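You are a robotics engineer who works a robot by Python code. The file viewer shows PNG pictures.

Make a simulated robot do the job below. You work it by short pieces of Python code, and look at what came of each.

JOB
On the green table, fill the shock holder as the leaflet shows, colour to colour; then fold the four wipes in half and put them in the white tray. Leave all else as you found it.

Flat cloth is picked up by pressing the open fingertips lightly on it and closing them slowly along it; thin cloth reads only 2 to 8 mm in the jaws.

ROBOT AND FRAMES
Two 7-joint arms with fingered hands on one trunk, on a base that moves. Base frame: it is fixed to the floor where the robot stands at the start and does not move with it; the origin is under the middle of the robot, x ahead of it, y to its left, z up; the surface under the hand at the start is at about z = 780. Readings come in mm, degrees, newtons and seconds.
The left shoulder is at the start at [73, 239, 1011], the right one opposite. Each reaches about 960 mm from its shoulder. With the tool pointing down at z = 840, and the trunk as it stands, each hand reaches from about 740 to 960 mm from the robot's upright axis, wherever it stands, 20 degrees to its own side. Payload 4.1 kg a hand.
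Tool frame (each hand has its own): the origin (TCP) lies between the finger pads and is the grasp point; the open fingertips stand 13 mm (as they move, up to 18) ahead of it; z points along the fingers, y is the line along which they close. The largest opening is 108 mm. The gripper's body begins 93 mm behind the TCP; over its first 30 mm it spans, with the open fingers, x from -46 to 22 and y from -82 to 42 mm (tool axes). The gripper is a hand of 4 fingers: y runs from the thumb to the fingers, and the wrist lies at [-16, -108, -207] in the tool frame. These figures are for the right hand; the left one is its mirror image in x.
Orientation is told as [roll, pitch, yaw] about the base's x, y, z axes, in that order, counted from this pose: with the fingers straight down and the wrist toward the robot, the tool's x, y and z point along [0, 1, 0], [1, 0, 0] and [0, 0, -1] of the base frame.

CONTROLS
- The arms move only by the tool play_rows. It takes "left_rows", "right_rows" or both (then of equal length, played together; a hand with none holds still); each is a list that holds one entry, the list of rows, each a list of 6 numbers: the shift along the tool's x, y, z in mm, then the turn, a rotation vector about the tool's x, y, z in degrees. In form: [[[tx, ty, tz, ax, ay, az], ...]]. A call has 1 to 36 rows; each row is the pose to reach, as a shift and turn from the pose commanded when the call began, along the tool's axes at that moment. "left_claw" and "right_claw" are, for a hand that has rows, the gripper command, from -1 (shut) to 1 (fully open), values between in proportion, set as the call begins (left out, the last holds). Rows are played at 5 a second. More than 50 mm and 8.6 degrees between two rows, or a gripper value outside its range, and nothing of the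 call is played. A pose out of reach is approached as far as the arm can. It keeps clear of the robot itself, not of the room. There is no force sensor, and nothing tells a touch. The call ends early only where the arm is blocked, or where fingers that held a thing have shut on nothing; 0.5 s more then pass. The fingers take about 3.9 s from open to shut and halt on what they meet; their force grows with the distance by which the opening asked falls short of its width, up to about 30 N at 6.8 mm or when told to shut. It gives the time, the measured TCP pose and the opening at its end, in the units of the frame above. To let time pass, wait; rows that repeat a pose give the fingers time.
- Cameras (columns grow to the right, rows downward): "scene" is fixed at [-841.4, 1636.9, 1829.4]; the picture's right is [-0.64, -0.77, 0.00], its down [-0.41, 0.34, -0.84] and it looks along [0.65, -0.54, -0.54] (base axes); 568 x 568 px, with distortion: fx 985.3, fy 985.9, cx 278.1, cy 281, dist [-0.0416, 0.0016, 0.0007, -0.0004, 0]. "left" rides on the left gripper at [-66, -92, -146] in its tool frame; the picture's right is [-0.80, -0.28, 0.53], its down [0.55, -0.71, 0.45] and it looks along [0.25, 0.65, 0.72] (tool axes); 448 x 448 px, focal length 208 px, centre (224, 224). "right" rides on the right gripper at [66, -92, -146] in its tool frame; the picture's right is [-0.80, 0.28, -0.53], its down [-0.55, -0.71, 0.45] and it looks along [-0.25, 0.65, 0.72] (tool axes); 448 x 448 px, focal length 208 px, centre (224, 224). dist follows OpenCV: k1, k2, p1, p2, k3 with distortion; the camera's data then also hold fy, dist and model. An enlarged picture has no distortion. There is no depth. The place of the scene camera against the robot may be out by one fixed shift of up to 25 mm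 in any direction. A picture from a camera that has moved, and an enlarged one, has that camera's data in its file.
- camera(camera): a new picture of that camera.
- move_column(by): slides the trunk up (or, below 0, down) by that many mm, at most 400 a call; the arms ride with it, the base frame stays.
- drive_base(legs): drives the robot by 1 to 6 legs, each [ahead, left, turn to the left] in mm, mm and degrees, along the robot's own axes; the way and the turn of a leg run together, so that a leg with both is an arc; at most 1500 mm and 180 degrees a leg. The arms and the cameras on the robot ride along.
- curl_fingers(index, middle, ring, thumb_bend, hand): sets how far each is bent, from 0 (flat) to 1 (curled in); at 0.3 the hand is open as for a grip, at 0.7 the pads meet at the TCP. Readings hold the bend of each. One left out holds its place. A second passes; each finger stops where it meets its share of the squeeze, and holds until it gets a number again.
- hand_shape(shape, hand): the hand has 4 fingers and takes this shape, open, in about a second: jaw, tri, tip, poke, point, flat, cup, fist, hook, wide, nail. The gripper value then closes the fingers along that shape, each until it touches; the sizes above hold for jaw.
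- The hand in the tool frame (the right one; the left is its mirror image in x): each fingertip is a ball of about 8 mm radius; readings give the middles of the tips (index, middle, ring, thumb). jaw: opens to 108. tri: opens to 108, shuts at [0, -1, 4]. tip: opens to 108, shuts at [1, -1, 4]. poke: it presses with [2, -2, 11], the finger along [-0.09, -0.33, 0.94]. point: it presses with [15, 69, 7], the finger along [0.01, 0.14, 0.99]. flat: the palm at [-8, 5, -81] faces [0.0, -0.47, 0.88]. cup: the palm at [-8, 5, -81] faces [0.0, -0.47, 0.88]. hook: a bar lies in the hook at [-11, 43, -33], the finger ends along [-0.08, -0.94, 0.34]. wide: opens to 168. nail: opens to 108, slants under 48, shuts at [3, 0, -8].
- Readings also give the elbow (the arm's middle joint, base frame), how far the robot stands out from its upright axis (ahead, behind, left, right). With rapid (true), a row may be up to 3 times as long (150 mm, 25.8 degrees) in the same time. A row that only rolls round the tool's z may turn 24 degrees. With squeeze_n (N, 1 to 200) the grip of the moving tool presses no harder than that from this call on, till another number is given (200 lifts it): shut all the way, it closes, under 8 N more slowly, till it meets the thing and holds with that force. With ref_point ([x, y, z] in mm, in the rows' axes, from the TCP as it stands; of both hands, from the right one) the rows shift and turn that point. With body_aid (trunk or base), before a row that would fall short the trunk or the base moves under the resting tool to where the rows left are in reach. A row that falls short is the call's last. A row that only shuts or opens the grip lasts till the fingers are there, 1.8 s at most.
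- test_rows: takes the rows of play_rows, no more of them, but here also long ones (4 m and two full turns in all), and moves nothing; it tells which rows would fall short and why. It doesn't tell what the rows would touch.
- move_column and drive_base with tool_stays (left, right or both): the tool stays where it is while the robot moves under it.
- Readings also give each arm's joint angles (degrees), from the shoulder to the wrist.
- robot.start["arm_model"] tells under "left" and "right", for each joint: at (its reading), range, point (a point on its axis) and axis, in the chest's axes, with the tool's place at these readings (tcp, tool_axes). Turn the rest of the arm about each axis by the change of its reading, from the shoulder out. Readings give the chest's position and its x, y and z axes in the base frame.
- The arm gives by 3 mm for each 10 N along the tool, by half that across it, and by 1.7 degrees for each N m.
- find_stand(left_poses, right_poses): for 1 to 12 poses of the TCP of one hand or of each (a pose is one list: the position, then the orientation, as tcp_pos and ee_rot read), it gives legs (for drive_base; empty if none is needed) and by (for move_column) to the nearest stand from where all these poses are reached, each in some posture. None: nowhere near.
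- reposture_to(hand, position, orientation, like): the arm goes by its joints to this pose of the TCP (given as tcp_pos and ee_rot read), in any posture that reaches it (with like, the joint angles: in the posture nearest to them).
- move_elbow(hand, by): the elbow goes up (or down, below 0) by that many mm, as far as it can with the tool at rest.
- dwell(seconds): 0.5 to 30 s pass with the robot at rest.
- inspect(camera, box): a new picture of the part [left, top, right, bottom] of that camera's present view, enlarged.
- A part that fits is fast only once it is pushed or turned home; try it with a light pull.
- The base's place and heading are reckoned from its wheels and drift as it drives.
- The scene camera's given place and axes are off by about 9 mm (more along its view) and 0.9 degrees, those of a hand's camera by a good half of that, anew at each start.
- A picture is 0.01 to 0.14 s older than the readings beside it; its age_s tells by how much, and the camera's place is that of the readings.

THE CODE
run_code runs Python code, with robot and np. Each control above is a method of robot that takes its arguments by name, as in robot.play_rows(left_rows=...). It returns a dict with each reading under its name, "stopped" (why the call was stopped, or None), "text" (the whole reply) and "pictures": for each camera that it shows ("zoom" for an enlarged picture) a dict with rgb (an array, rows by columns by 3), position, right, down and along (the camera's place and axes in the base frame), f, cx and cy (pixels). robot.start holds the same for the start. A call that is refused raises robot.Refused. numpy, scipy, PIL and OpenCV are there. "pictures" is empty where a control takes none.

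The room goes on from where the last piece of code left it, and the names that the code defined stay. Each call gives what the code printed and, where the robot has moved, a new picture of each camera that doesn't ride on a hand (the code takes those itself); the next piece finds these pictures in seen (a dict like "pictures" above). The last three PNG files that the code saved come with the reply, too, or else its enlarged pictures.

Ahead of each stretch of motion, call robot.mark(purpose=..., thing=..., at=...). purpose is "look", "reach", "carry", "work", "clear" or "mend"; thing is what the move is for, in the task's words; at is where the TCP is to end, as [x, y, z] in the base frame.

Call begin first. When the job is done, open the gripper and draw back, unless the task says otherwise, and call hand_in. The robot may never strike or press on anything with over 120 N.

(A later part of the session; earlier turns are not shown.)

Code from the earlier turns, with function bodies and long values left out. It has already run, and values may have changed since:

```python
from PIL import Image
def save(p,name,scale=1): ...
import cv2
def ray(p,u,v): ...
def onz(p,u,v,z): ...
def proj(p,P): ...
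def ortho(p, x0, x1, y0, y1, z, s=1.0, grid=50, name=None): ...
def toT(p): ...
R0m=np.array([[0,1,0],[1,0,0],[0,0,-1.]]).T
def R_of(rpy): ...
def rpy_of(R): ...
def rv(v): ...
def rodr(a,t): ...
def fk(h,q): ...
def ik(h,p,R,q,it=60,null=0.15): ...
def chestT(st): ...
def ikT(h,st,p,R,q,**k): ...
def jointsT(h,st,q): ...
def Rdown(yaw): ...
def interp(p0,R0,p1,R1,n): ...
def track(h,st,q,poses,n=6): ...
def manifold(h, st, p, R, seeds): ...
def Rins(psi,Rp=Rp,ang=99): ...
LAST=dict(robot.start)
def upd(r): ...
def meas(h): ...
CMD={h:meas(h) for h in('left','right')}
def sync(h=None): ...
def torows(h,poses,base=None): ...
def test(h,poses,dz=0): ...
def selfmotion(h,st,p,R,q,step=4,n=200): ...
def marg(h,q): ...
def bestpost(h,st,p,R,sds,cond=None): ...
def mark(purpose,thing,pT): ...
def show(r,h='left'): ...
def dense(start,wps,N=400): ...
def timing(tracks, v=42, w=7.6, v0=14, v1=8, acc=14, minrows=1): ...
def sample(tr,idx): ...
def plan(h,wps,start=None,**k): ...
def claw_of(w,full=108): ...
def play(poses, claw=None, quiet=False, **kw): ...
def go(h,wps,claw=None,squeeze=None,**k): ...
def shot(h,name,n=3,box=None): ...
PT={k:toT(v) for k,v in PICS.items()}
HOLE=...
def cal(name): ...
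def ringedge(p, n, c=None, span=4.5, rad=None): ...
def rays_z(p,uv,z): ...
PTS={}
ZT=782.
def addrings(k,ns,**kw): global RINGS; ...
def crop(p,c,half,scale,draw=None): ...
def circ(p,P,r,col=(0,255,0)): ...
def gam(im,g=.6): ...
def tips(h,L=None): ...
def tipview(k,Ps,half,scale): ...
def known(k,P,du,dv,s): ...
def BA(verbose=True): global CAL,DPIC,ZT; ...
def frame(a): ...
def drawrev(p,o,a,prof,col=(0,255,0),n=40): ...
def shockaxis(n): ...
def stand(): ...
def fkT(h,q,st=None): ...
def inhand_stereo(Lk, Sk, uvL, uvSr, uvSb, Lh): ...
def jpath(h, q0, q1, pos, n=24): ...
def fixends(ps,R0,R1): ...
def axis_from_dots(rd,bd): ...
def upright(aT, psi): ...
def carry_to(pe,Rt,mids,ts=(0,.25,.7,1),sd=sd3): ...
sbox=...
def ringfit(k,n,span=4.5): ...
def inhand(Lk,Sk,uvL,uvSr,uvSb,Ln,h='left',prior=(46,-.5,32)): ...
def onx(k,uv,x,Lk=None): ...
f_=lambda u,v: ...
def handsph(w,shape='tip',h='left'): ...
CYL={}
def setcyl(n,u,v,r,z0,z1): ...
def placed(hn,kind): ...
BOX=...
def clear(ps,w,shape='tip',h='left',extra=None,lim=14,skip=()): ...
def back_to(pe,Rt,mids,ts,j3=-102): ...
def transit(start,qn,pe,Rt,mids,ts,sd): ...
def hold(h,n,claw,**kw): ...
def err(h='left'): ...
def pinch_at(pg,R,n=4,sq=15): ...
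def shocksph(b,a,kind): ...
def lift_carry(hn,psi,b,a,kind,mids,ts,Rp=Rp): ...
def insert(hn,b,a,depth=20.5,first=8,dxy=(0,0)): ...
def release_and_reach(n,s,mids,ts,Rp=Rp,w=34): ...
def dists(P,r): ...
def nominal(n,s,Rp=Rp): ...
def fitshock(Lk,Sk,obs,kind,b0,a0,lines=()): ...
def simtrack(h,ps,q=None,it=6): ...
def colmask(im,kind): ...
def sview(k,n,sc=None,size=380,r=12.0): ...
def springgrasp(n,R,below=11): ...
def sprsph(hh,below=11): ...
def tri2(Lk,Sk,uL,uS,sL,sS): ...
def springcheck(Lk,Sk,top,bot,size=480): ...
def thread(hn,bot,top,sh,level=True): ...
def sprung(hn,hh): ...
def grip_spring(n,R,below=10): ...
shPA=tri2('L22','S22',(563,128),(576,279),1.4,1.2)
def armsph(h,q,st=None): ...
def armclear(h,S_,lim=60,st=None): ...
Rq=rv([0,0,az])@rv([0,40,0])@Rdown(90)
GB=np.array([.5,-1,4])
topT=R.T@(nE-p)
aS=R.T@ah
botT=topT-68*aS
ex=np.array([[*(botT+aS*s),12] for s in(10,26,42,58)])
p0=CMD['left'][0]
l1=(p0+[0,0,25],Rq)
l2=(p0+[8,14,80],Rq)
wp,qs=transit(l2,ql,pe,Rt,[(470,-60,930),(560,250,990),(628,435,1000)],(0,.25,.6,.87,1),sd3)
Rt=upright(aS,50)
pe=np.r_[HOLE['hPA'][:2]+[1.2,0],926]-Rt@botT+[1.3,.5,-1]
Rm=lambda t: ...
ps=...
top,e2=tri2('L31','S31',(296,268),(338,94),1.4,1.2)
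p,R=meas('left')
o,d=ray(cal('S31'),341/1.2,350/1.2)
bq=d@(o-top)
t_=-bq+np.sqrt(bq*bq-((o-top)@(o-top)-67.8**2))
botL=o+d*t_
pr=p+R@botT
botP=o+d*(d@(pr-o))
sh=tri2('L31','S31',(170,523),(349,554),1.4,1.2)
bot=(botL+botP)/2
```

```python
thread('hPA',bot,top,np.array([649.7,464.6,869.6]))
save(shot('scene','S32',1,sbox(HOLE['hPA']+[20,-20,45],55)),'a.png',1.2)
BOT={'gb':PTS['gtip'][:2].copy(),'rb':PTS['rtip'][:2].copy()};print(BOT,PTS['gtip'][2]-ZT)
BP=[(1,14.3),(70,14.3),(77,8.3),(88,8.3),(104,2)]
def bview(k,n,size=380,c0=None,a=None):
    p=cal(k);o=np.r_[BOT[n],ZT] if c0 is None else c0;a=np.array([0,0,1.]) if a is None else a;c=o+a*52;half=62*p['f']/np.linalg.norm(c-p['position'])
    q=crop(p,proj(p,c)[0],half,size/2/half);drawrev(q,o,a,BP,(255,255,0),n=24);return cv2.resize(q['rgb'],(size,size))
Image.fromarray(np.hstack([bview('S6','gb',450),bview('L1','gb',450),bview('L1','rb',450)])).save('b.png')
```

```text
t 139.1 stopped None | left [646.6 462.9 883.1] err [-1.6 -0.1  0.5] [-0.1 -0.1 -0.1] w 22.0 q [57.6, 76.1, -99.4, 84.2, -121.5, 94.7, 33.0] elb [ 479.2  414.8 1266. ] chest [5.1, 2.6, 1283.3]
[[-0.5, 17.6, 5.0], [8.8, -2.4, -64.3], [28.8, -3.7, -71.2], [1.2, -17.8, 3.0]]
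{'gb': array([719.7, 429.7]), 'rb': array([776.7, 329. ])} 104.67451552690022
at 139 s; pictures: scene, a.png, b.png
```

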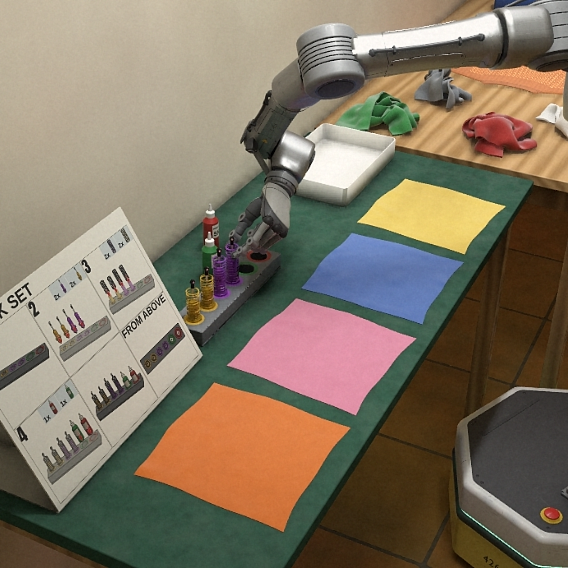

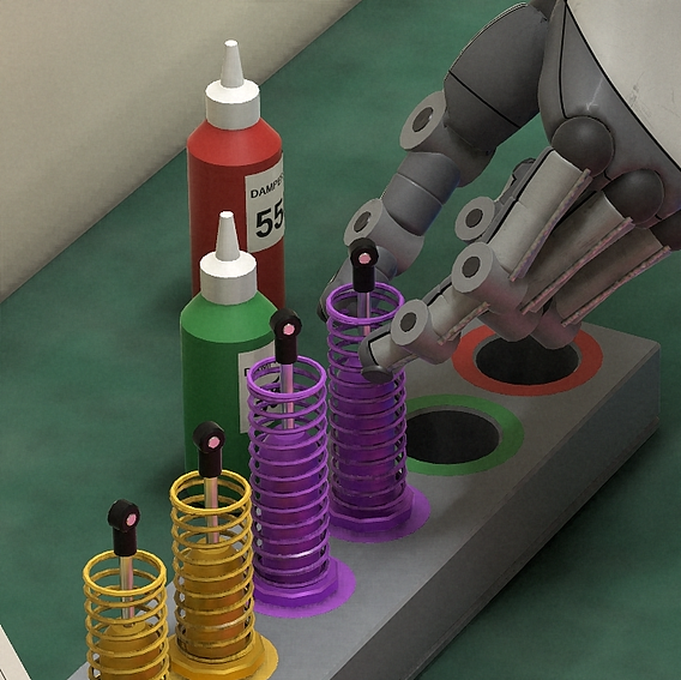

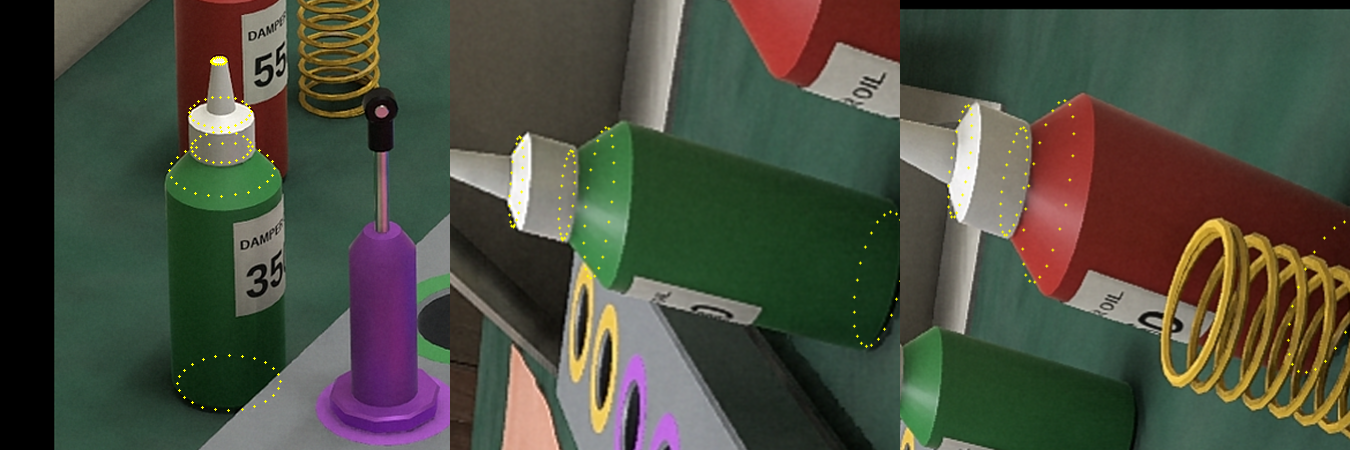

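```python
sprung('hPA',69.5)
BP=[(1,15.3),(66,15.3),(77,8.5),(87,8.5),(104.5,2)]
for n in BOT: setcyl(n,*BOT[n],15.4,780,ZT+70);setcyl(n+'t',*BOT[n],8.5,ZT+70,ZT+105)
GH=56
for nm_,pos_,skip in(('gb',np.r_[BOT['gb'],ZT+GH],('gb',)),('hG',np.r_[HOLE['hG'][:2],787+GH],()),('rb',np.r_[BOT['rb'],ZT+GH],('rb',)),('hR',np.r_[HOLE['hR'][:2],787+GH],())):
    for psi in(10,25,40,55):
        R=upright(aS,psi);p=pos_-R@GB;S_=simtrack('left',interp(*CMD['left'],p,R,8))
        print(nm_,psi,{k:v[0] for k,v in clear([(p,R)],46,lim=22,skip=skip).items()},armclear('left',S_[-1:]),S_[-1].round())
```

```text
gb 10 {'gbt': 14.8, 'hPAf': 16.5, 'hPAb': 0.8, 'hPAr': 1.4, 'hPAs': -7.1, 'holder': 16.3} {} [  56.   75. -106.   91. -151.   75.   27.    0.]
gb 25 {'gbt': 14.8, 'hPAb': 13.1, 'hPAr': 13.9, 'hPAs': 5.4, 'holder': 16.3} {} [  57.   71. -103.   82. -139.   81.   27.    0.]
gb 40 {'gbt': 14.8, 'hPAb': 17.3, 'hPAr': 21.9, 'hPAs': 13.4, 'holder': 16.3} {} [  57.   66. -100.   71. -127.   87.   27.    0.]
gb 55 {'gbt': 14.8, 'hPAs': 20.4, 'holder': 16.3} {'wall': (40, 0)} [  56.   61.  -96.   57. -118.   92.   25.    0.]
hG 10 {'hPAf': 16.9, 'hPAb': 2.3, 'hPAr': 7.0, 'hPAs': -1.5, 'holder': 18.3} {} [  56.   78. -109.  104. -154.   84.   35.    0.]
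hG 25 {'hPAf': 18.4, 'hPAb': 7.3, 'hPAr': 12.0, 'hPAs': 3.5, 'holder': 18.3} {} [  56.   74. -105.   97. -140.   89.   36.    0.]
hG 40 {'hPAb': 14.6, 'hPAr': 19.3, 'hPAs': 10.8, 'holder': 18.3} {} [  56.   70. -101.   87. -128.   93.   37.    0.]
hG 55 {'hPAs': 19.0, 'holder': 18.3} {} [  55.   67.  -97.   76. -117.   97.   38.    0.]
rb 10 {'rbt': 14.8} {} [  61.   64. -104.   81. -145.   79.   21.    0.]
rb 25 {'rbt': 14.8} {} [  61.   59. -100.   71. -134.   86.   22.    0.]
rb 40 {'rbt': 14.8} {'wall': (32, 0)} [  61.   53.  -97.   56. -125.   91.   21.    0.]
rb 55 {'wall': 16.1, 'rbt': 14.8} {'wall': (-11, 0)} [  60.   45.  -94.   37. -118.   96.   18.    0.]
hR 10 {'holder': 18.3} {} [  58.   72. -108.  105. -151.   90.   36.    0.]
hR 25 {'holder': 18.3} {} [  58.   69. -104.   97. -138.   94.   38.    0.]
hR 40 {'holder': 18.3} {} [  58.   65. -100.   87. -126.   98.   40.    0.]
hR 55 {'holder': 18.3} {} [  57.   62.  -96.   76. -116.  101.   41.    0.]
at 139 s; pictures: none, as the robot has not moved
```

```python
p0,R0=CMD['left'];Rb=upright(aS,52);pg=np.r_[BOT['gb'],ZT+GH]-Rb@GB
ps=plan('left',[(p0+R0@[0,0,-26],R0),(p0+R0@[0,0,-42]+[16,-16,0],R0),(pg+Rb@[0,0,-52],Rb),(pg+Rb@[0,0,-30],Rb)],v=24,v0=8,v1=5,acc=6)
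cl=clear(ps,47,lim=20);print(len(ps),cl);t=test('left',ps+[(pg,Rb)]);print(t[:60])
if 'short' not in t and min(v[0] for v in cl.values())>4:
    mark('clear','second purple spring',ps[2][0]);r=hold('left',2,claw_of(35))
    mark('reach','green bottle',pg);r=play({'left':ps},claw=claw_of(47));print(LAST['left_fingertips'])
    shot('left','L33',1,[160,200,320,360]);shot('scene','S33',1,sbox(np.array([690,440,850.]),45))
    Image.fromarray(np.hstack([bview('L33','gb',450),bview('S33','gb',450)])).save('a.png')
```

```text
9 {'hPAb': (18.0, 0, [1, -31, 3]), 'hPAr': (16.8, 0, [1, -31, 3]), 'hPAs': (8.3, 0, [1, -31, 3]), 'gb': (13.4, 8, [1, -31, 3]), 'gbt': (19.7, 8, [1, -31, 3])}
every row is in reach
left fingertips at the last pose, as n
t 140.8 stopped None | left [646.8 462.7 883.4] err [-1.5 -0.3  0.8] [-0.2 -0.1 -0.1] w 37.0 q [57.6, 76.1, -99.4, 84.2, -121.5, 94.6, 32.9] elb [ 479.2  414.8 1267. ] chest [5.1, 2.5, 1283.3]
t 143.1 stopped None | left [702.2 409.5 859.6] err [-0.9 -0.5  1. ] [-0.1  0.   0.1] w 47.0 q [58.2, 65.1, -96.3, 69.1, -119.7, 95.9, 29.6] elb [ 508.6  359.6 1228. ] chest [5.6, 2.3, 1283.3]
[[0.6, 30.6, 3.6], [10.1, -3.9, -51.5], [27.4, -7.4, -60.2], [2.9, -32.0, 3.2]]
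at 143 s; pictures: scene, a.png
```

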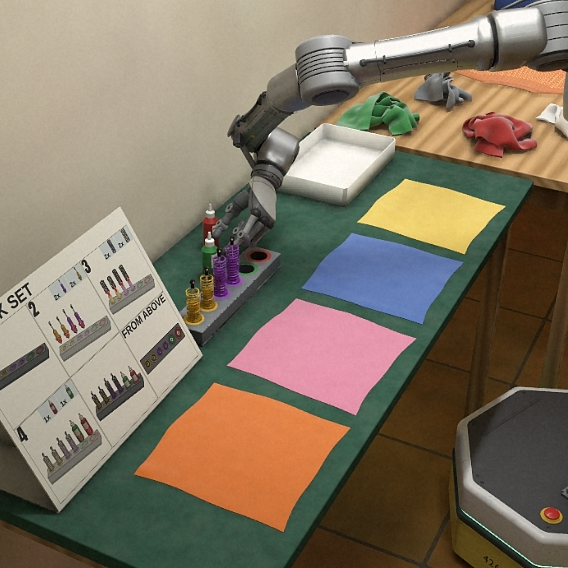

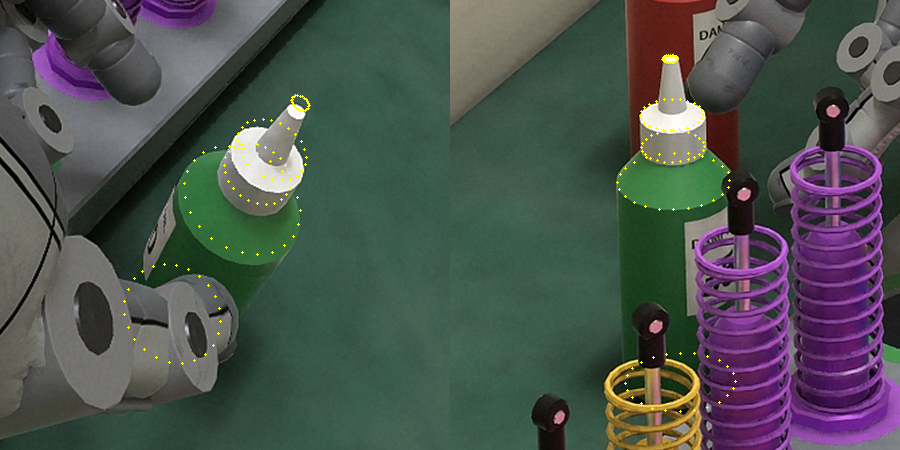

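```python
def bshift(k,n,duv,hh,size=450):
    p=cal(k);o=np.r_[BOT[n],ZT];c=o+[0,0,52];half=62*p['f']/np.linalg.norm(c-p['position']);sc=size/2/half
    uv=proj(p,o+[0,0,hh])[0]+np.array(duv)/sc;return onz(p,*uv,ZT+hh)[:2]-BOT[n]
d1=bshift('L33','gb',(-3,10),104.5);d2=bshift('L33','gb',(1,7),87);print(d1,d2)
dd=(d1+d2)/2*.7
pg=np.r_[BOT['gb']+dd,ZT+GH]-Rb@np.array([1,-1.2,4])
r=go('left',[(pg-err(),Rb)],v=10,v0=6,v1=4,acc=4)
r=hold('left',4,-1,squeeze_n=8);print(LAST['left_fingertips'])
shot('left','L34',1,[160,200,320,360]);shot('scene','S34',1,sbox(np.array([700,440,850.]),40))
Image.fromarray(np.hstack([bview('L34','gb',450),bview('S34','gb',450)])).save('a.png')
```

```text
[ 0.8 -3.1] [ 1.2 -1.6]
t 144.2 stopped None | left [717.7 427.1 839.4] err [-1.1 -0.4  0.7] [-0.1  0.   0.1] w 47.0 q [56.3, 62.8, -96.1, 61.7, -120.4, 92.2, 26.1] elb [ 509.5  351.6 1211. ] chest [5.6, 2.4, 1283.3]
t 146.5 stopped None | left [717.5 427.1 839.4] err [-1.3 -0.4  0.7] [-0.1  0.  -0. ] w 28.3 q [56.3, 62.8, -96.1, 61.8, -120.4, 92.1, 26.2] elb [ 509.5  351.6 1211. ] chest [5.6, 2.4, 1283.3]
[[-0.8, 19.9, 4.3], [8.5, -3.5, -61.2], [27.0, -5.9, -68.9], [0.4, -22.3, 3.1]]
at 147 s; pictures: scene, a.png
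```

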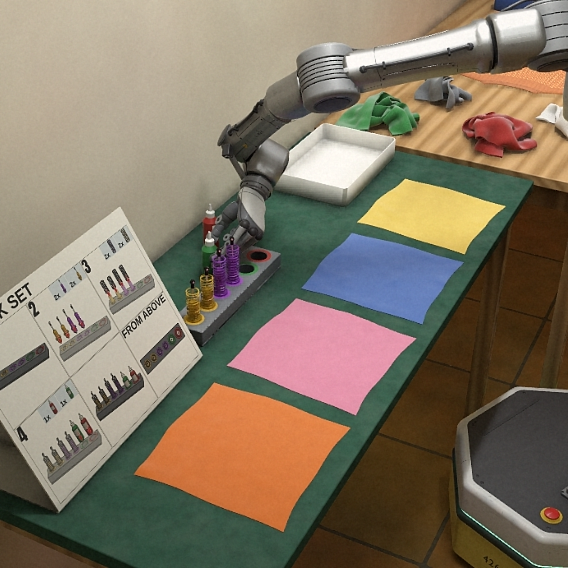

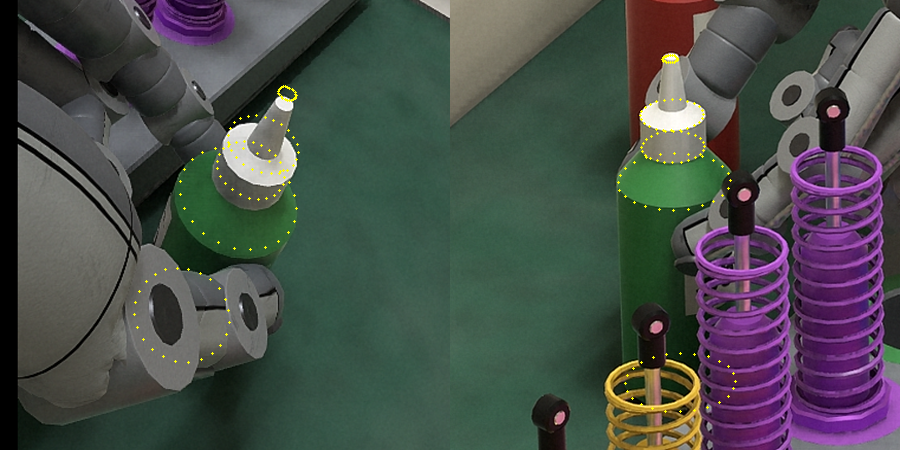

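```python
def bottle_over(n,hn,dd,Rn,mids):
    p,R=meas('left');bB=R.T@(np.r_[BOT[n]+dd,ZT]-p);aB=R.T@[0,0,1.];CYL.pop(n);CYL.pop(n+'t')
    p0,R0=CMD['left'];pe=HOLE[hn]+[0,0,11]-Rn@bB-err();ex=np.array([[*(bB+aB*s),15.3] for s in(15.3,35,55)]+[[*(bB+aB*90),9]])
    ps=plan('left',[(p0+[0,0,25],R0)]+mids(p0,pe)+[(pe,Rn)],v=24,w=6,v0=6,v1=3,acc=5)
    cl=clear(ps[2:],29,extra=ex,lim=20);print(len(ps),cl);t=test('left',ps+[(pe-[0,0,38],Rn)]);print(t[:40])
    return ps,bB,aB,'short' not in t and min(v[0] for v in cl.values())>6
ps,bB,aB,ok=bottle_over('gb','hG',dd,Rb,lambda p0,pe:[(p0+[-12,-4,56],Rb),(pe+[12,1,11],Rb)])
if ok:
    mark('carry','green bottle',ps[-1][0]-[0,0,38]);r=play({'left':ps});print(LAST['left_fingertips'])
    save(shot('scene','S35',1,sbox(HOLE['hG']+[0,0,55],45)),'a.png',1.2)
    save(shot('left','L35',1,[150,210,310,370]),'b.png',1.4)
```

```text
9 {'hPAs': (12.0, 3, [-1, 22, 4]), 'holder': (10.3, 6, [32, -2, 30])}
every row is in reach
left fingertips at
t 148.8 stopped None | left [645.  413.3 884.7] err [-2.  -0.3  0.7] [-0.1  0.  -0. ] w 28.1 q [58.9, 72.0, -98.2, 84.7, -118.7, 98.9, 38.0] elb [ 493.4  392.3 1258. ] chest [5.3, 2.5, 1285.9]
[[-0.8, 19.9, 4.3], [8.7, -2.0, -63.7], [29.0, -5.6, -70.9], [0.4, -22.3, 3.1]]
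at 149 s; pictures: scene, a.png, b.png
```

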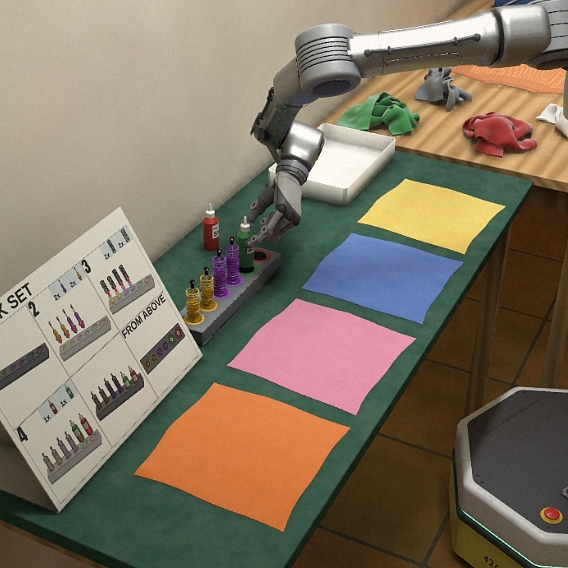

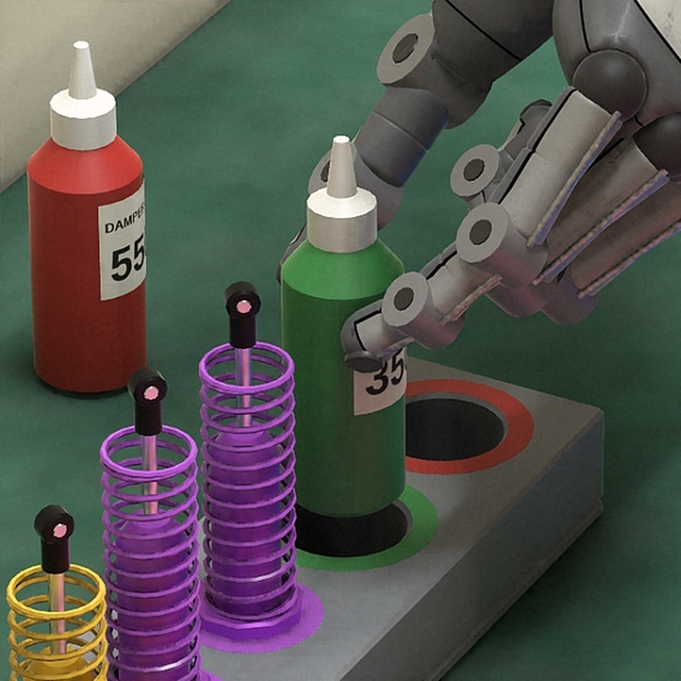

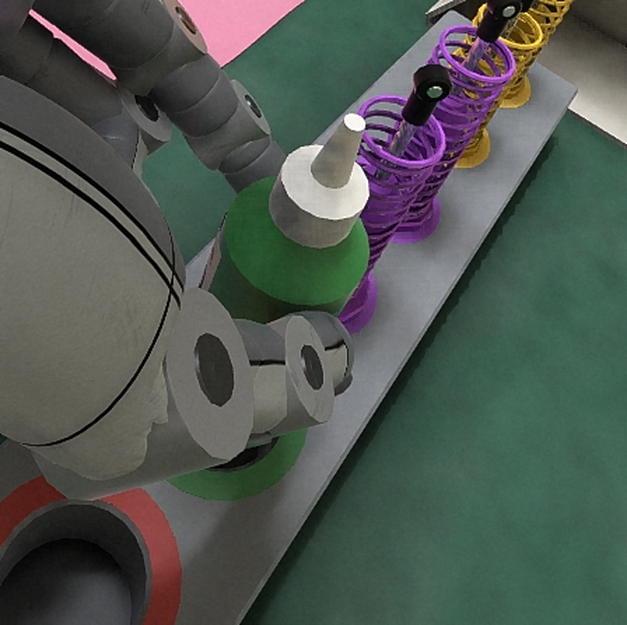

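```python
p,R=meas('left');c0=p+R@bB;a_=R@aB;print('bottom',c0-HOLE['hG'],a_.round(3).tolist(),'ring in hand cam',ringfit('L35','hG'),ringfit('L35','hR'),'scene',ringfit('S35','hG'),ringfit('S35','hR'))
tipX,e=tri2('L35','S35',(354,121),(341,139),1.4,1.2);print(tipX-HOLE['hG'],e)
Image.fromarray(np.hstack([bview('L35','gb',520,c0,a_),bview('S35','gb',520,c0,a_)])).save('a.png')
```

```text
bottom [-0.7 -0.1 11. ] [-0.0, -0.0, 1.0] ring in hand cam None ([0.37, -1.64, 0.06], 13) scene ([0.34, -0.08, 0.22], 10) ([0.15, -0.12, 0.09], 31)
[ -0.3  -0.3 114.7] 0.4
at 149 s; pictures: a.png
```

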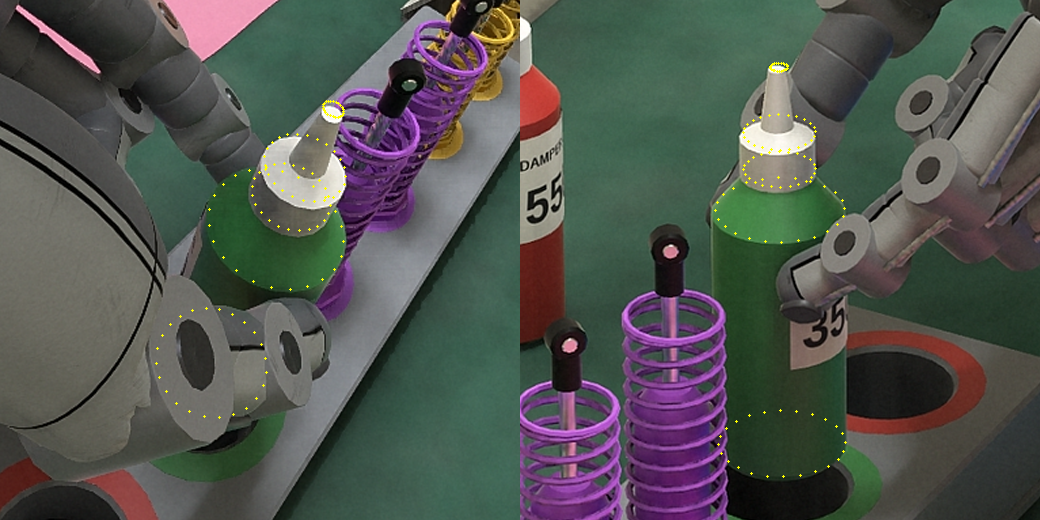

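```python
uv=np.array([(519,780),(508,738),(488,711),(460,694),(442,689)])/2.
for z in(790,788,786,784,782): print(z,np.linalg.norm(rays_z(cal('L4'),uv,z)[:,:2]-HOLE['hG'][:2],axis=1))
print(np.linalg.norm(rays_z(cal('L4'),np.array([(561,760),(545,700),(480,651)])/2.,HOLE['hG'][2]-1.5)[:,:2]-HOLE['hG'][:2],axis=1))
```

```text
790 [16.3 14.5 14.2 15.3 16.8]
788 [17.1 15.7 15.5 16.2 17.4]
786 [17.9 16.9 16.7 17.1 18.1]
784 [18.8 18.1 17.9 18.1 18.8]
782 [19.7 19.3 19.2 19.1 19.6]
[17.8 15.1 17.1]
at 149 s; pictures: none, as the robot has not moved
```

```python
insert('hG',bB,aB,depth=26.3,first=5,dxy=(.6,-1.5))
save(shot('scene','S36',1,sbox(HOLE['hG']+[0,0,35],45)),'a.png',1.0)
save(shot('left','L36',1,[150,210,310,370]),'b.png',1.0)
```

```text
t 150.5 stopped None | left [647.  411.8 847.7] err [-1.4 -0.4  1.1] [-0.1  0.   0.1] w 25.0 q [56.0, 67.8, -98.2, 79.2, -119.5, 96.3, 38.2] elb [ 498.6  379.2 1231. ] chest [5.4, 2.3, 1285.9]
bottom eye [  1.2  -1.6 -26. ] [0.1, 20.5, 3.8] [0.4, -22.3, 3.1]
at 150 s; pictures: scene, a.png, b.png
```

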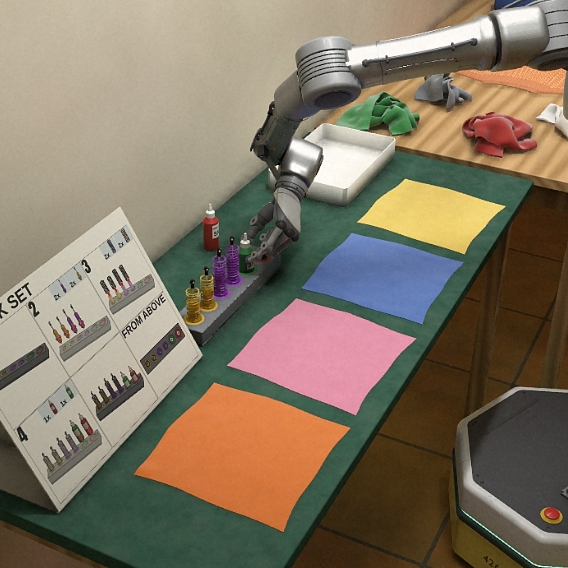

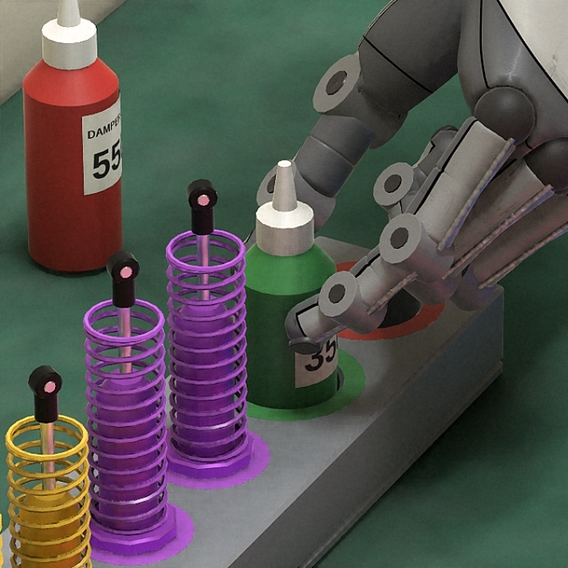

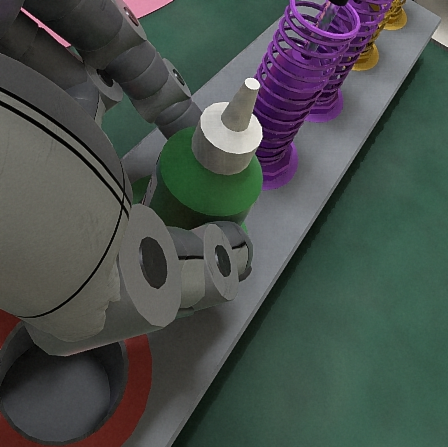

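```python
def bottled(hn): u,v,z=HOLE[hn];setcyl(hn+'B',u,v,15.4,780,786+70);setcyl(hn+'Bt',u,v,8.5,856,891)
bottled('hG')
p0,R0=CMD['left'];Rb=upright(aS,25);dd=np.array([.7,-1.6]);pg=np.r_[BOT['rb']+dd,ZT+GH]-Rb@np.array([1,-1.2,4])
ps=plan('left',[(p0+R0@[0,0,-30],R0),(p0+R0@[0,0,-50]+[14,-18,-2],R0),(pg+Rb@[0,0,-70],upright(aS,29)),(pg+Rb@[0,0,-32],Rb)],v=28,v0=8,v1=5,acc=6)
cl=clear(ps,47,lim=20);print(len(ps),cl,armclear('left',simtrack('left',ps+[(pg,Rb)])));t=test('left',ps+[(pg,Rb)]);print(t[:60])
if 'short' not in t and min(v[0] for v in cl.values())>3:
    mark('clear','green bottle',ps[2][0]);r=hold('left',2,claw_of(45))
    mark('reach','red bottle',pg);r=play({'left':ps});print(LAST['left_fingertips'])
    shot('left','L37',1,[160,200,320,360]);shot('scene','S37',1,sbox(np.array([720,370,840.]),50))
    Image.fromarray(np.hstack([bview('L37','rb',450,np.r_[BOT['rb']+dd,ZT]),bview('S37','rb',450)])).save('a.png')
```

```text
11 {'hGB': (5.1, 0, [1, -31, 3]), 'hGBt': (12.7, 0, [1, -31, 3]), 'rb': (15.0, 10, [-1, 31, 4])} {}
every row is in reach
left fingertips at the last pose, as n
t 152.1 stopped None | left [646.9 412.  848. ] err [-1.5 -0.3  1.4] [-0.1  0.  -0. ] w 43.7 q [56.0, 67.9, -98.2, 79.2, -119.5, 96.3, 38.2] elb [ 498.6  379.2 1231. ] chest [5.3, 2.3, 1285.9]
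t 154.7 stopped None | left [751.3 316.8 861.4] err [-1.2 -0.3  1.2] [-0.2  0.   0.2] w 43.8 q [63.5, 61.8, -100.9, 79.5, -133.6, 90.5, 25.2] elb [ 524.6  330.9 1240. ] chest [5.6, 2.0, 1285.9]
[[0.1, 29.2, 5.1], [9.0, -3.4, -51.0], [26.9, -8.1, -60.0], [2.8, -31.0, 2.7]]
at 155 s; pictures: scene, a.png
```

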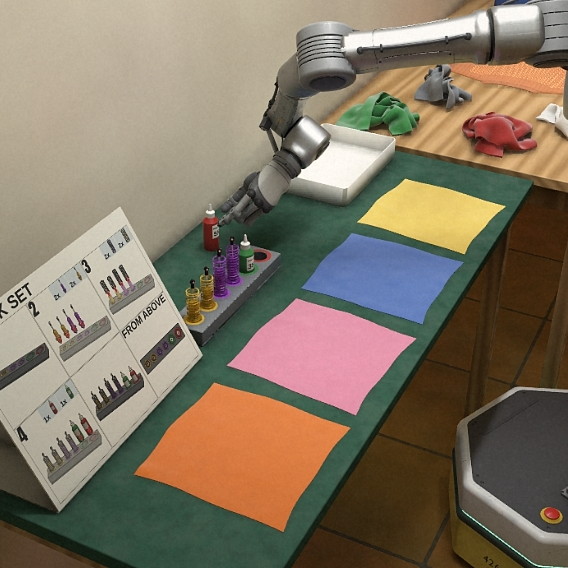

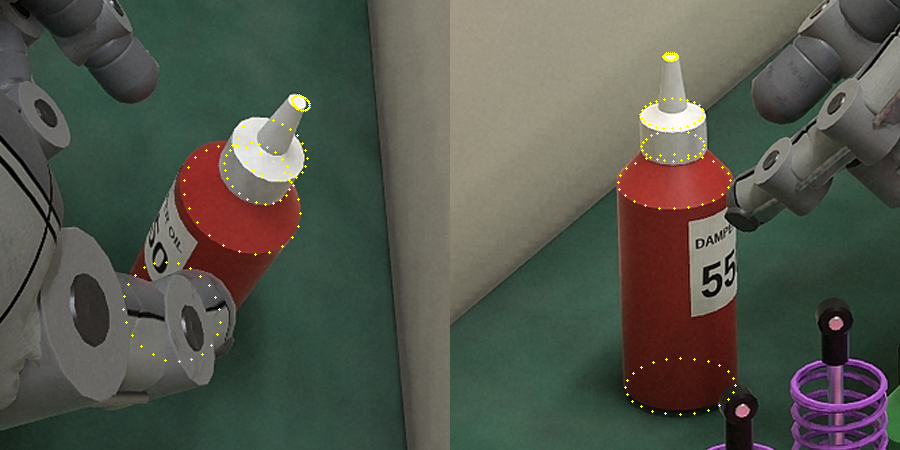

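```python
dd=np.array([.3,-1.2]);pg=np.r_[BOT['rb']+dd,ZT+GH]-Rb@np.array([1,-1.2,4])
r=go('left',[(pg-err(),Rb)],v=10,v0=6,v1=4,acc=4)
r=hold('left',4,-1,squeeze_n=8);print(LAST['left_fingertips'])
Rn=upright(aS,48)
ps,bB,aB,ok=bottle_over('rb','hR',dd,Rn,lambda p0,pe:[(p0+[-22,4,56],upright(aS,30)),(pe+[20,-4,13],Rn)])
if ok and LAST['left_grip_width']>22:
    mark('carry','red bottle',ps[-1][0]-[0,0,38]);r=play({'left':ps});print(LAST['left_fingertips'])
    shot('scene','S38',1,sbox(HOLE['hR']+[0,0,55],45));shot('left','L38',1,[150,210,310,370])
    p,R=meas('left');c0=p+R@bB;a_=R@aB;print('bottom',c0-HOLE['hR'],a_.round(3).tolist(),'ring in hand cam',ringfit('L38','hR'),ringfit('L38','hG'),'scene',ringfit('S38','hR'))
    Image.fromarray(np.hstack([bview('L38','gb',520,c0,a_),bview('S38','gb',520,c0,a_)])).save('a.png')
```

```text
t 156.0 stopped None | left [774.3 327.2 839.6] err [-1.2 -0.9  1.1] [-0.3 -0.   0.2] w 43.8 q [61.6, 59.0, -100.4, 71.4, -134.2, 86.1, 22.1] elb [ 526.1  319.3 1222. ] chest [5.9, 2.1, 1285.9]
t 158.1 stopped None | left [774.5 327.2 839.1] err [-1.  -0.9  0.6] [-0.3 -0.   0.2] w 22.4 q [61.5, 59.0, -100.3, 71.2, -134.2, 86.1, 22.1] elb [ 526.1  319.3 1222. ] chest [5.8, 2.1, 1285.9]
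[[0.8, 18.1, 5.2], [9.6, -4.0, -61.2], [26.6, -7.1, -70.4], [1.6, -23.3, 3.2]]
11 {'holder': (10.5, 8, [32, 0, 30])}
every row is in reach
left fingertips at
t 160.8 stopped None | left [646.1 357.9 885. ] err [-1.5 -0.7  1.2] [-0.1  0.2 -0.1] w 23.2 q [61.9, 67.8, -99.2, 87.8, -118.7, 102.3, 40.6] elb [ 509.2  365.9 1251. ] chest [5.3, 2.1, 1282.4]
[[0.8, 18.1, 5.2], [8.9, -2.8, -64.0], [26.7, -4.3, -71.7], [1.0, -22.7, 2.6]]
bottom [-0.7  0.  11.6] [0.005, -0.002, 1.0] ring in hand cam ([0.95, -1.71, 0.1], 12) None scene ([0.15, -0.09, 0.12], 24)
at 161 s; pictures: scene, a.png
```

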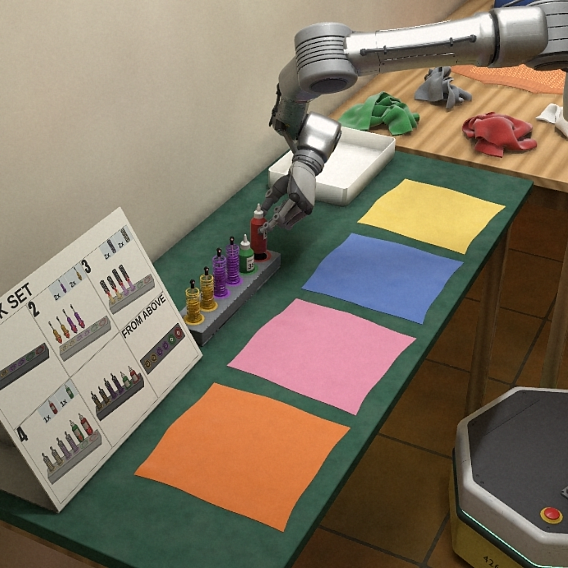

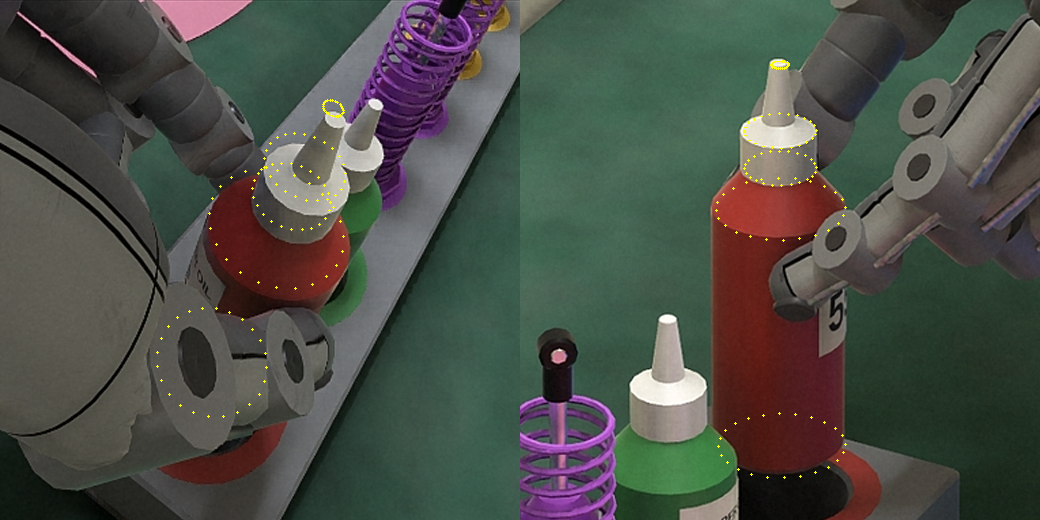

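```python
bB2=bB+R.T@np.array([.7,-1.2,0])
insert('hR',bB2,aB,depth=26.3,first=5,dxy=(.6,-1.5))
save(shot('scene','S39',1,sbox(HOLE['hR']+[0,20,35],45)),'a.png',1.0)
save(shot('left','L39',1,[150,210,310,370]),'b.png',1.0)
```

```text
t 162.4 stopped None | left [647.  357.5 846.8] err [-0.9 -0.9  0.9] [-0.1 -0.1 -0. ] w 23.2 q [58.7, 64.1, -99.2, 82.8, -120.0, 99.3, 41.5] elb [ 511.7  354.  1224. ] chest [5.5, 2.2, 1282.4]
bottom eye [  1.5  -1.7 -26.6] [0.8, 18.1, 5.2] [1.0, -22.7, 2.6]
at 162 s; pictures: scene, a.png, b.png
```

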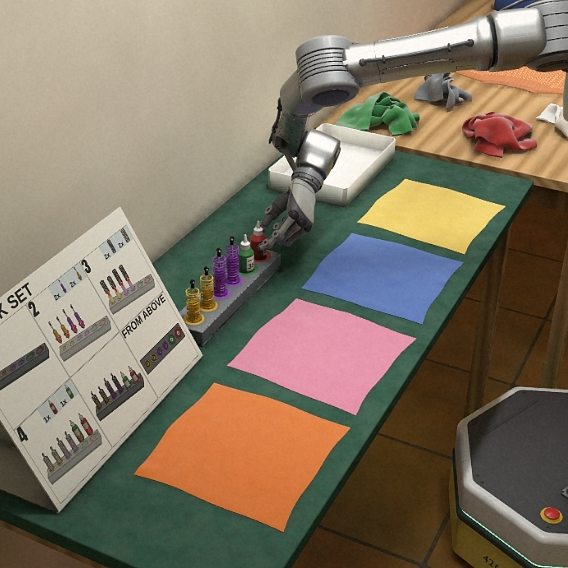

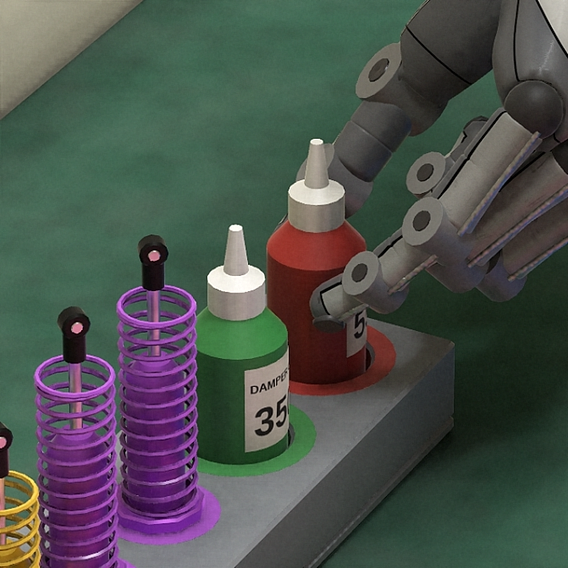

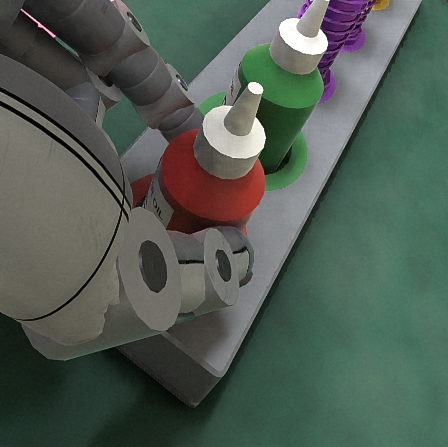

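```python
bottled('hR')
S_=cal('S0')
WC={'orange':[(636,1134),(400,1406),(841,1576),(1038,1267)],'pink':[(878,886),(674,1084),(1057,1231),(1233,1003)]}
WIPE={k:np.array([onz(S_,u,v,ZT+1.5)[:2] for u,v in c]) for k,c in WC.items()}  # FR, FL, NL, NR
WIPE['blue']=np.array([PTS['bluFR'][:2],PTS['bluFL'][:2],onz(S_,1251,962,ZT+1.5)[:2],PTS['bluNR'][:2]])
shot('scene','S40',1,[330,150,540,360]);shot('scene','S41',1,[400,220,568,568])
save(PT['S40'],'a.png',1.3)
for k,w in WIPE.items(): print(k,w.round().tolist(),w.mean(0))
for uv in((1535,1147),(1400,1225),(1358,1262),(1350,1340),(1378,1470),(1600,1680)): print('base',onz(S_,*uv,285),onz(S_,*uv,250))
print('leg',[onz(S_,1398,1228,z).round() for z in(0,100,200)],onz(S_,1478,740,740))
ims=[ortho(cal('R0'),570,870,-330,80,z,1.2,50) for z in(ZT+45,)]+[ortho(cal('L0'),570,870,-330,80,z,1.2,50) for z in(ZT+45,)]+[ortho(cal('S1'),570,870,-330,80,ZT+45,1.2,50)]
Image.fromarray(np.hstack(ims)).save('b.png')
```

```text
orange [[545.0, 717.0], [540.0, 966.0], [289.0, 965.0], [294.0, 716.0]] [417.1 840.9]
pink [[536.0, 419.0], [549.0, 666.0], [296.0, 683.0], [285.0, 434.0]] [416.7 550.5]
blue [[542.0, 134.0], [542.0, 384.0], [290.0, 387.0], [291.0, 137.0]] [416.3 260.6]
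base [ 186.8 -160.4  285. ] [ 194.2 -206.1  250. ]
base [257.7  -8.3 285. ] [266.7 -50.4 250. ]
base [273.8  51.9 285. ] [283.2  11.1 250. ]
base [250.4 143.4 285. ] [259.2 104.7 250. ]
base [187.4 268.9 285. ] [194.8 233.  250. ]
base [ -8.6 390.3 285. ] [ -5.6 357.2 250. ]
leg [array([ 332., -346.,    0.]), array([ 306., -226.,  100.]), array([ 280., -106.,  200.])] [256.9 -20.9 740. ]
at 162 s; pictures: a.png, b.png
```

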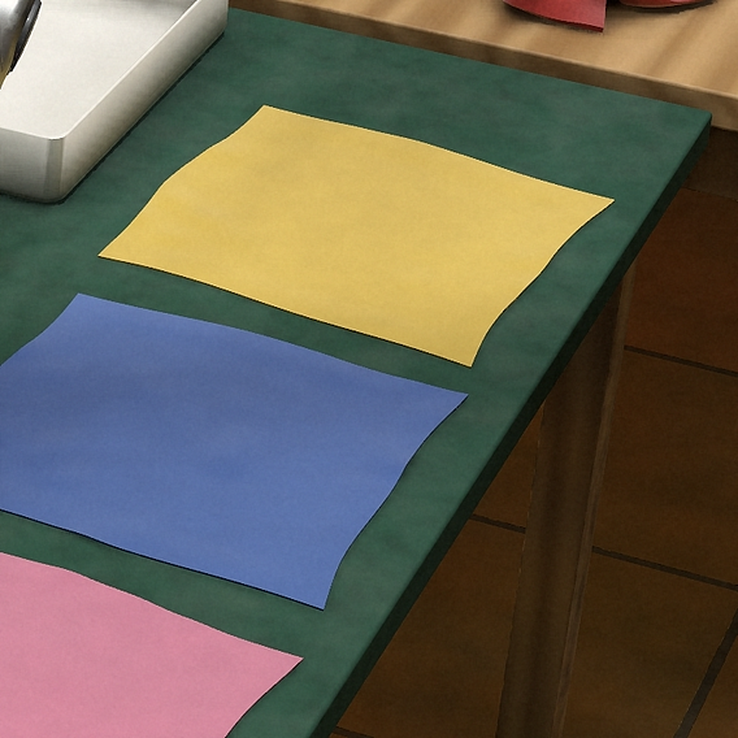

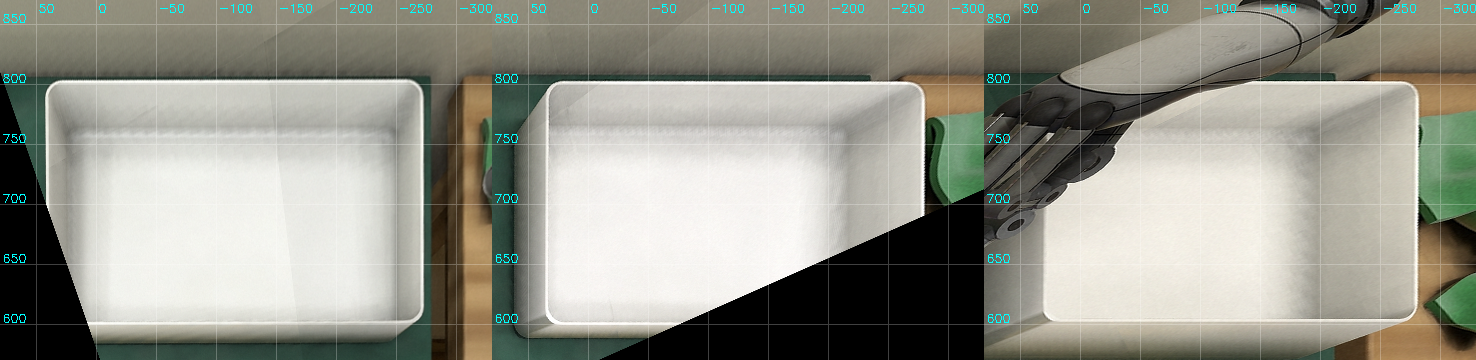

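```python
WIPE['yellow']=np.array([PTS['yelFR'][:2],PTS['yelFL'][:2],PTS['yelNL'][:2],onz(cal('S40'),614/1.3,200/1.3,ZT+1.5)[:2]]);print(WIPE['yellow'].round().tolist(),WIPE['yellow'].mean(0))
BOX.update({'trayL':((600,35,780),(800,39,831)),'trayF':((600,-272,780),(604,39,831)),'trayB':((796,-272,780),(800,39,831)),'trayR':((600,-272,780),(800,-268,831))})
def Rc(h,yaw=0,pitch=0,roll=5): # pitch>0: the fingers point back toward the robot
    return rv([0,0,yaw])@rv([0,pitch,0])@rv([-roll if h=='left' else roll,0,0])@R0m
print(Rc('left').T)
SEP=90
def pair(c,yaw=0,pitch=0,sep=None):
    s=SEP if sep is None else sep;e=rv([0,0,yaw])@[0,1.,0]
    return {'left':(np.array(c,float)+s*e,Rc('left',yaw,pitch)),'right':(np.array(c,float)-s*e,Rc('right',yaw,pitch))}
TK=[('yel',(417,-30,792),0),('blue',(417,260,792),0),('blueH',(417,260,960),0),('yelH',(450,-60,970),0),('trayH',(640,-116,930),0),('tray',(760,-116,800),15)]
for zc in(1283,1150):
  st=(20,10,0,zc);print('chest',zc)
  for h,sd in(('left',[20,50,-20,110,40,-60,50.]),('right',[60,50,-60,110,-120,70,-110.])):
    for nm_,c,pt in TK:
        p,R=pair(c,0,pt)[h];L=selfmotion(h,st,p,R,np.array(sd),step=8,n=50)
        if not L: print(h,nm_,None);continue
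        print(h,nm_,[min(L,key=lambda q:abs(q[2]-j)).round().astype(int).tolist() for j in(-70,-30,10)])
```

```text
[[533.0, -164.0], [550.0, 84.0], [298.0, 105.0], [282.0, -142.0]] [415.9 -29.5]
[[ 0.   1.  -0.1]
 [ 1.   0.   0. ]
 [ 0.  -0.1 -1. ]]
chest 1283
left yel [[10, 27, -69, 122, -16, -85, 76], [-24, -18, -32, 118, -29, -67, 13], [-24, -18, -32, 118, -29, -67, 13]]
left blue [[10, 77, -72, 124, -14, -43, 101], [-17, 52, -28, 127, 8, -52, 52], [-16, -1, 10, 128, 15, -78, -11]]
left blueH None
left yelH None
left trayH [[55, 25, -70, 104, 23, -85, 87], [28, -10, -29, 96, -13, -91, 37], [26, -18, -21, 94, -20, -88, 29]]
left tray [[62, 8, -71, 48, 48, -58, 61], [54, -5, -33, 40, 17, -65, 43], [56, -17, 8, 32, -15, -62, 28]]
right yel None
right blue [[60, 4, -89, 96, -160, 91, -71], [60, 4, -89, 96, -160, 91, -71], [60, 4, -89, 96, -160, 91, -71]]
right blueH [[65, 5, -69, 111, -153, 111, -81], [61, 4, -66, 112, -157, 113, -86], [61, 4, -66, 112, -157, 113, -86]]
right yelH [[62, 63, -72, 141, -142, 82, -84], [25, 47, -28, 141, -148, 99, -119], [11, 24, -8, 142, -159, 109, -148]]
right trayH [[61, 63, -71, 104, -132, 55, -112], [33, 47, -28, 104, -142, 75, -138], [22, 20, 2, 107, -159, 90, -167]]
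right tray [[58, 36, -67, 45, -107, 49, -156], [48, 29, -33, 48, -134, 61, -164], [44, 23, -16, 49, -147, 67, -170]]
chest 1150
left yel [[25, 28, -71, 141, -4, -109, 81], [-13, -19, -39, 133, -33, -94, 13], [-13, -19, -39, 133, -33, -94, 13]]
left blue None
left blueH None
left yelH None
left trayH [[70, 31, -68, 113, 40, -92, 92], [44, -4, -30, 105, 0, -110, 46], [40, -18, -18, 101, -17, -107, 28]]
left tray [[70, 18, -70, 68, 54, -71, 68], [56, 0, -30, 61, 20, -86, 45], [58, -20, 11, 52, -17, -83, 23]]
right yel [[53, 54, -72, 142, -152, 91, -83], [35, 51, -53, 142, -155, 96, -100], [35, 51, -53, 142, -155, 96, -100]]
right blue [[61, 5, -71, 109, -157, 109, -82], [57, 5, -68, 110, -161, 110, -87], [57, 5, -68, 110, -161, 110, -87]]
right blueH [[93, 11, -69, 111, -123, 106, -66], [85, 8, -62, 112, -130, 113, -72], [85, 8, -62, 112, -130, 113, -72]]
right yelH [[89, 72, -77, 143, -118, 78, -82], [89, 72, -77, 143, -118, 78, -82], [89, 72, -77, 143, -118, 78, -82]]
right trayH [[73, 70, -70, 108, -117, 62, -116], [48, 57, -31, 108, -128, 83, -131], [34, 20, 9, 113, -158, 110, -168]]
right tray [[69, 46, -73, 60, -101, 57, -148], [52, 35, -28, 63, -133, 78, -159], [47, 25, -7, 65, -151, 87, -168]]
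at 162 s; pictures: none, as the robot has not moved
```

```python
p0,R0=CMD['left'];pb=p0+R0@[0,0,-30];pb2=p0+R0@[0,0,-62]+[-4,-4,8]
qb,_=ikT('left',stand(),pb2,R0,np.array(LAST['left_joint angles']),null=0)
pe=np.array([470,130,915.]);Rt=Rc('left',-10)
wp,qs=transit((pb2,R0),qb,pe,Rt,[(570,270,925),(510,190,925)],(0,.3,.7,1),np.array([30,50,-60,110,10,-60,70.]))
print(qb.round(),qs[-1].round())
ps=plan('left',[(pb,R0),(pb2,R0)]+wp,v0=8,v1=8,w=7.2);S_=simtrack('left',ps)
print(len(ps),clear(ps,45,lim=40),armclear('left',S_));print(S_[::3].round(),S_[-1].round());print(test('left',ps)[:200])
```

```text
Traceback (most recent call last):
  File "code90", line 4, in <module>
    wp,qs=transit((pb2,R0),qb,pe,Rt,[(570,270,925),(510,190,925)],(0,.3,.7,1),np.array([30,50,-60,110,10,-60,70.]))
          ~~~~~~~^^^^^^^^^^^^^^^^^^^^^^^^^^^^^^^^^^^^^^^^^^^^^^^^^^^^^^^^^^^^^^^^^^^^^^^^^^^^^^^^^^^^^^^^^^^^^^^^^^
  File "code30", line 50, in transit
    L=selfmotion('left',stand(),pe,Rt,sd);qt=min(L,key=lambda q:abs(q[2]-qn[2]))
                                             ~~~^^^^^^^^^^^^^^^^^^^^^^^^^^^^^^^^
ValueError: min() iterable argument is empty
at 162 s; pictures: none, as the robot has not moved
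```

```python
pe=np.array([545,140,885.]);Rt=Rc('left',-5)
wp,qs=transit((pb2,R0),qb,pe,Rt,[(595,270,912),(565,195,905)],(0,.3,.7,1),np.array([30,50,-60,110,10,-60,70.]))
print(qb.round(),qs[-1].round())
ps=plan('left',[(pb,R0),(pb2,R0)]+wp,v0=8,v1=8,w=7.2);S_=simtrack('left',ps)
print(len(ps),clear(ps,45,lim=40),armclear('left',S_));print(S_[::4].round(),S_[-1].round());print(test('left',ps)[:200])
```

```text
[  62.   66.  -98.   94. -116.  107.   48.] [ 44.  85. -99. 136.  -1. -62. 122.]
36 {'hGB': (25.9, 0, [-1, 30, 4]), 'hGBt': (32.8, 0, [-1, 30, 4]), 'hRB': (6.5, 0, [-1, 30, 4]), 'hRBt': (13.5, 0, [-1, 30, 4]), 'holder': (28.0, 0, [1, -30, 3])} {}
[[  59.   64.  -99.   84. -119.  100.   42.    0.]
 [  61.   72.  -92.   98. -111.   98.   52.    0.]
 [  56.   82.  -84.  101.  -99.   82.   61.    0.]
 [  50.   89.  -79.  102.  -86.   63.   70.    0.]
 [  42.   95.  -76.  105.  -74.   43.   81.    0.]
 [  35.   98.  -76.  109.  -63.   23.   93.    0.]
 [  41.   99.  -87.  114.  -69.    4.  123.    0.]
 [  79.   93. -140.  121.  -46.  -25.  130.    0.]
 [  78.   85. -142.  130.  -23.  -47.  137.    0.]] [  77.   80. -140.  134.   -9.  -59.  143.    0.]
left hand would fall short: row 30, 31, 32, 33, 34, 35, 36 (row 30: joint 3, 5 at its end (1 is at the shoulder); short by 0.0 mm and 64.0 degrees; another posture of the arm reaches the last pose; wi
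at 162 s; pictures: scene
```

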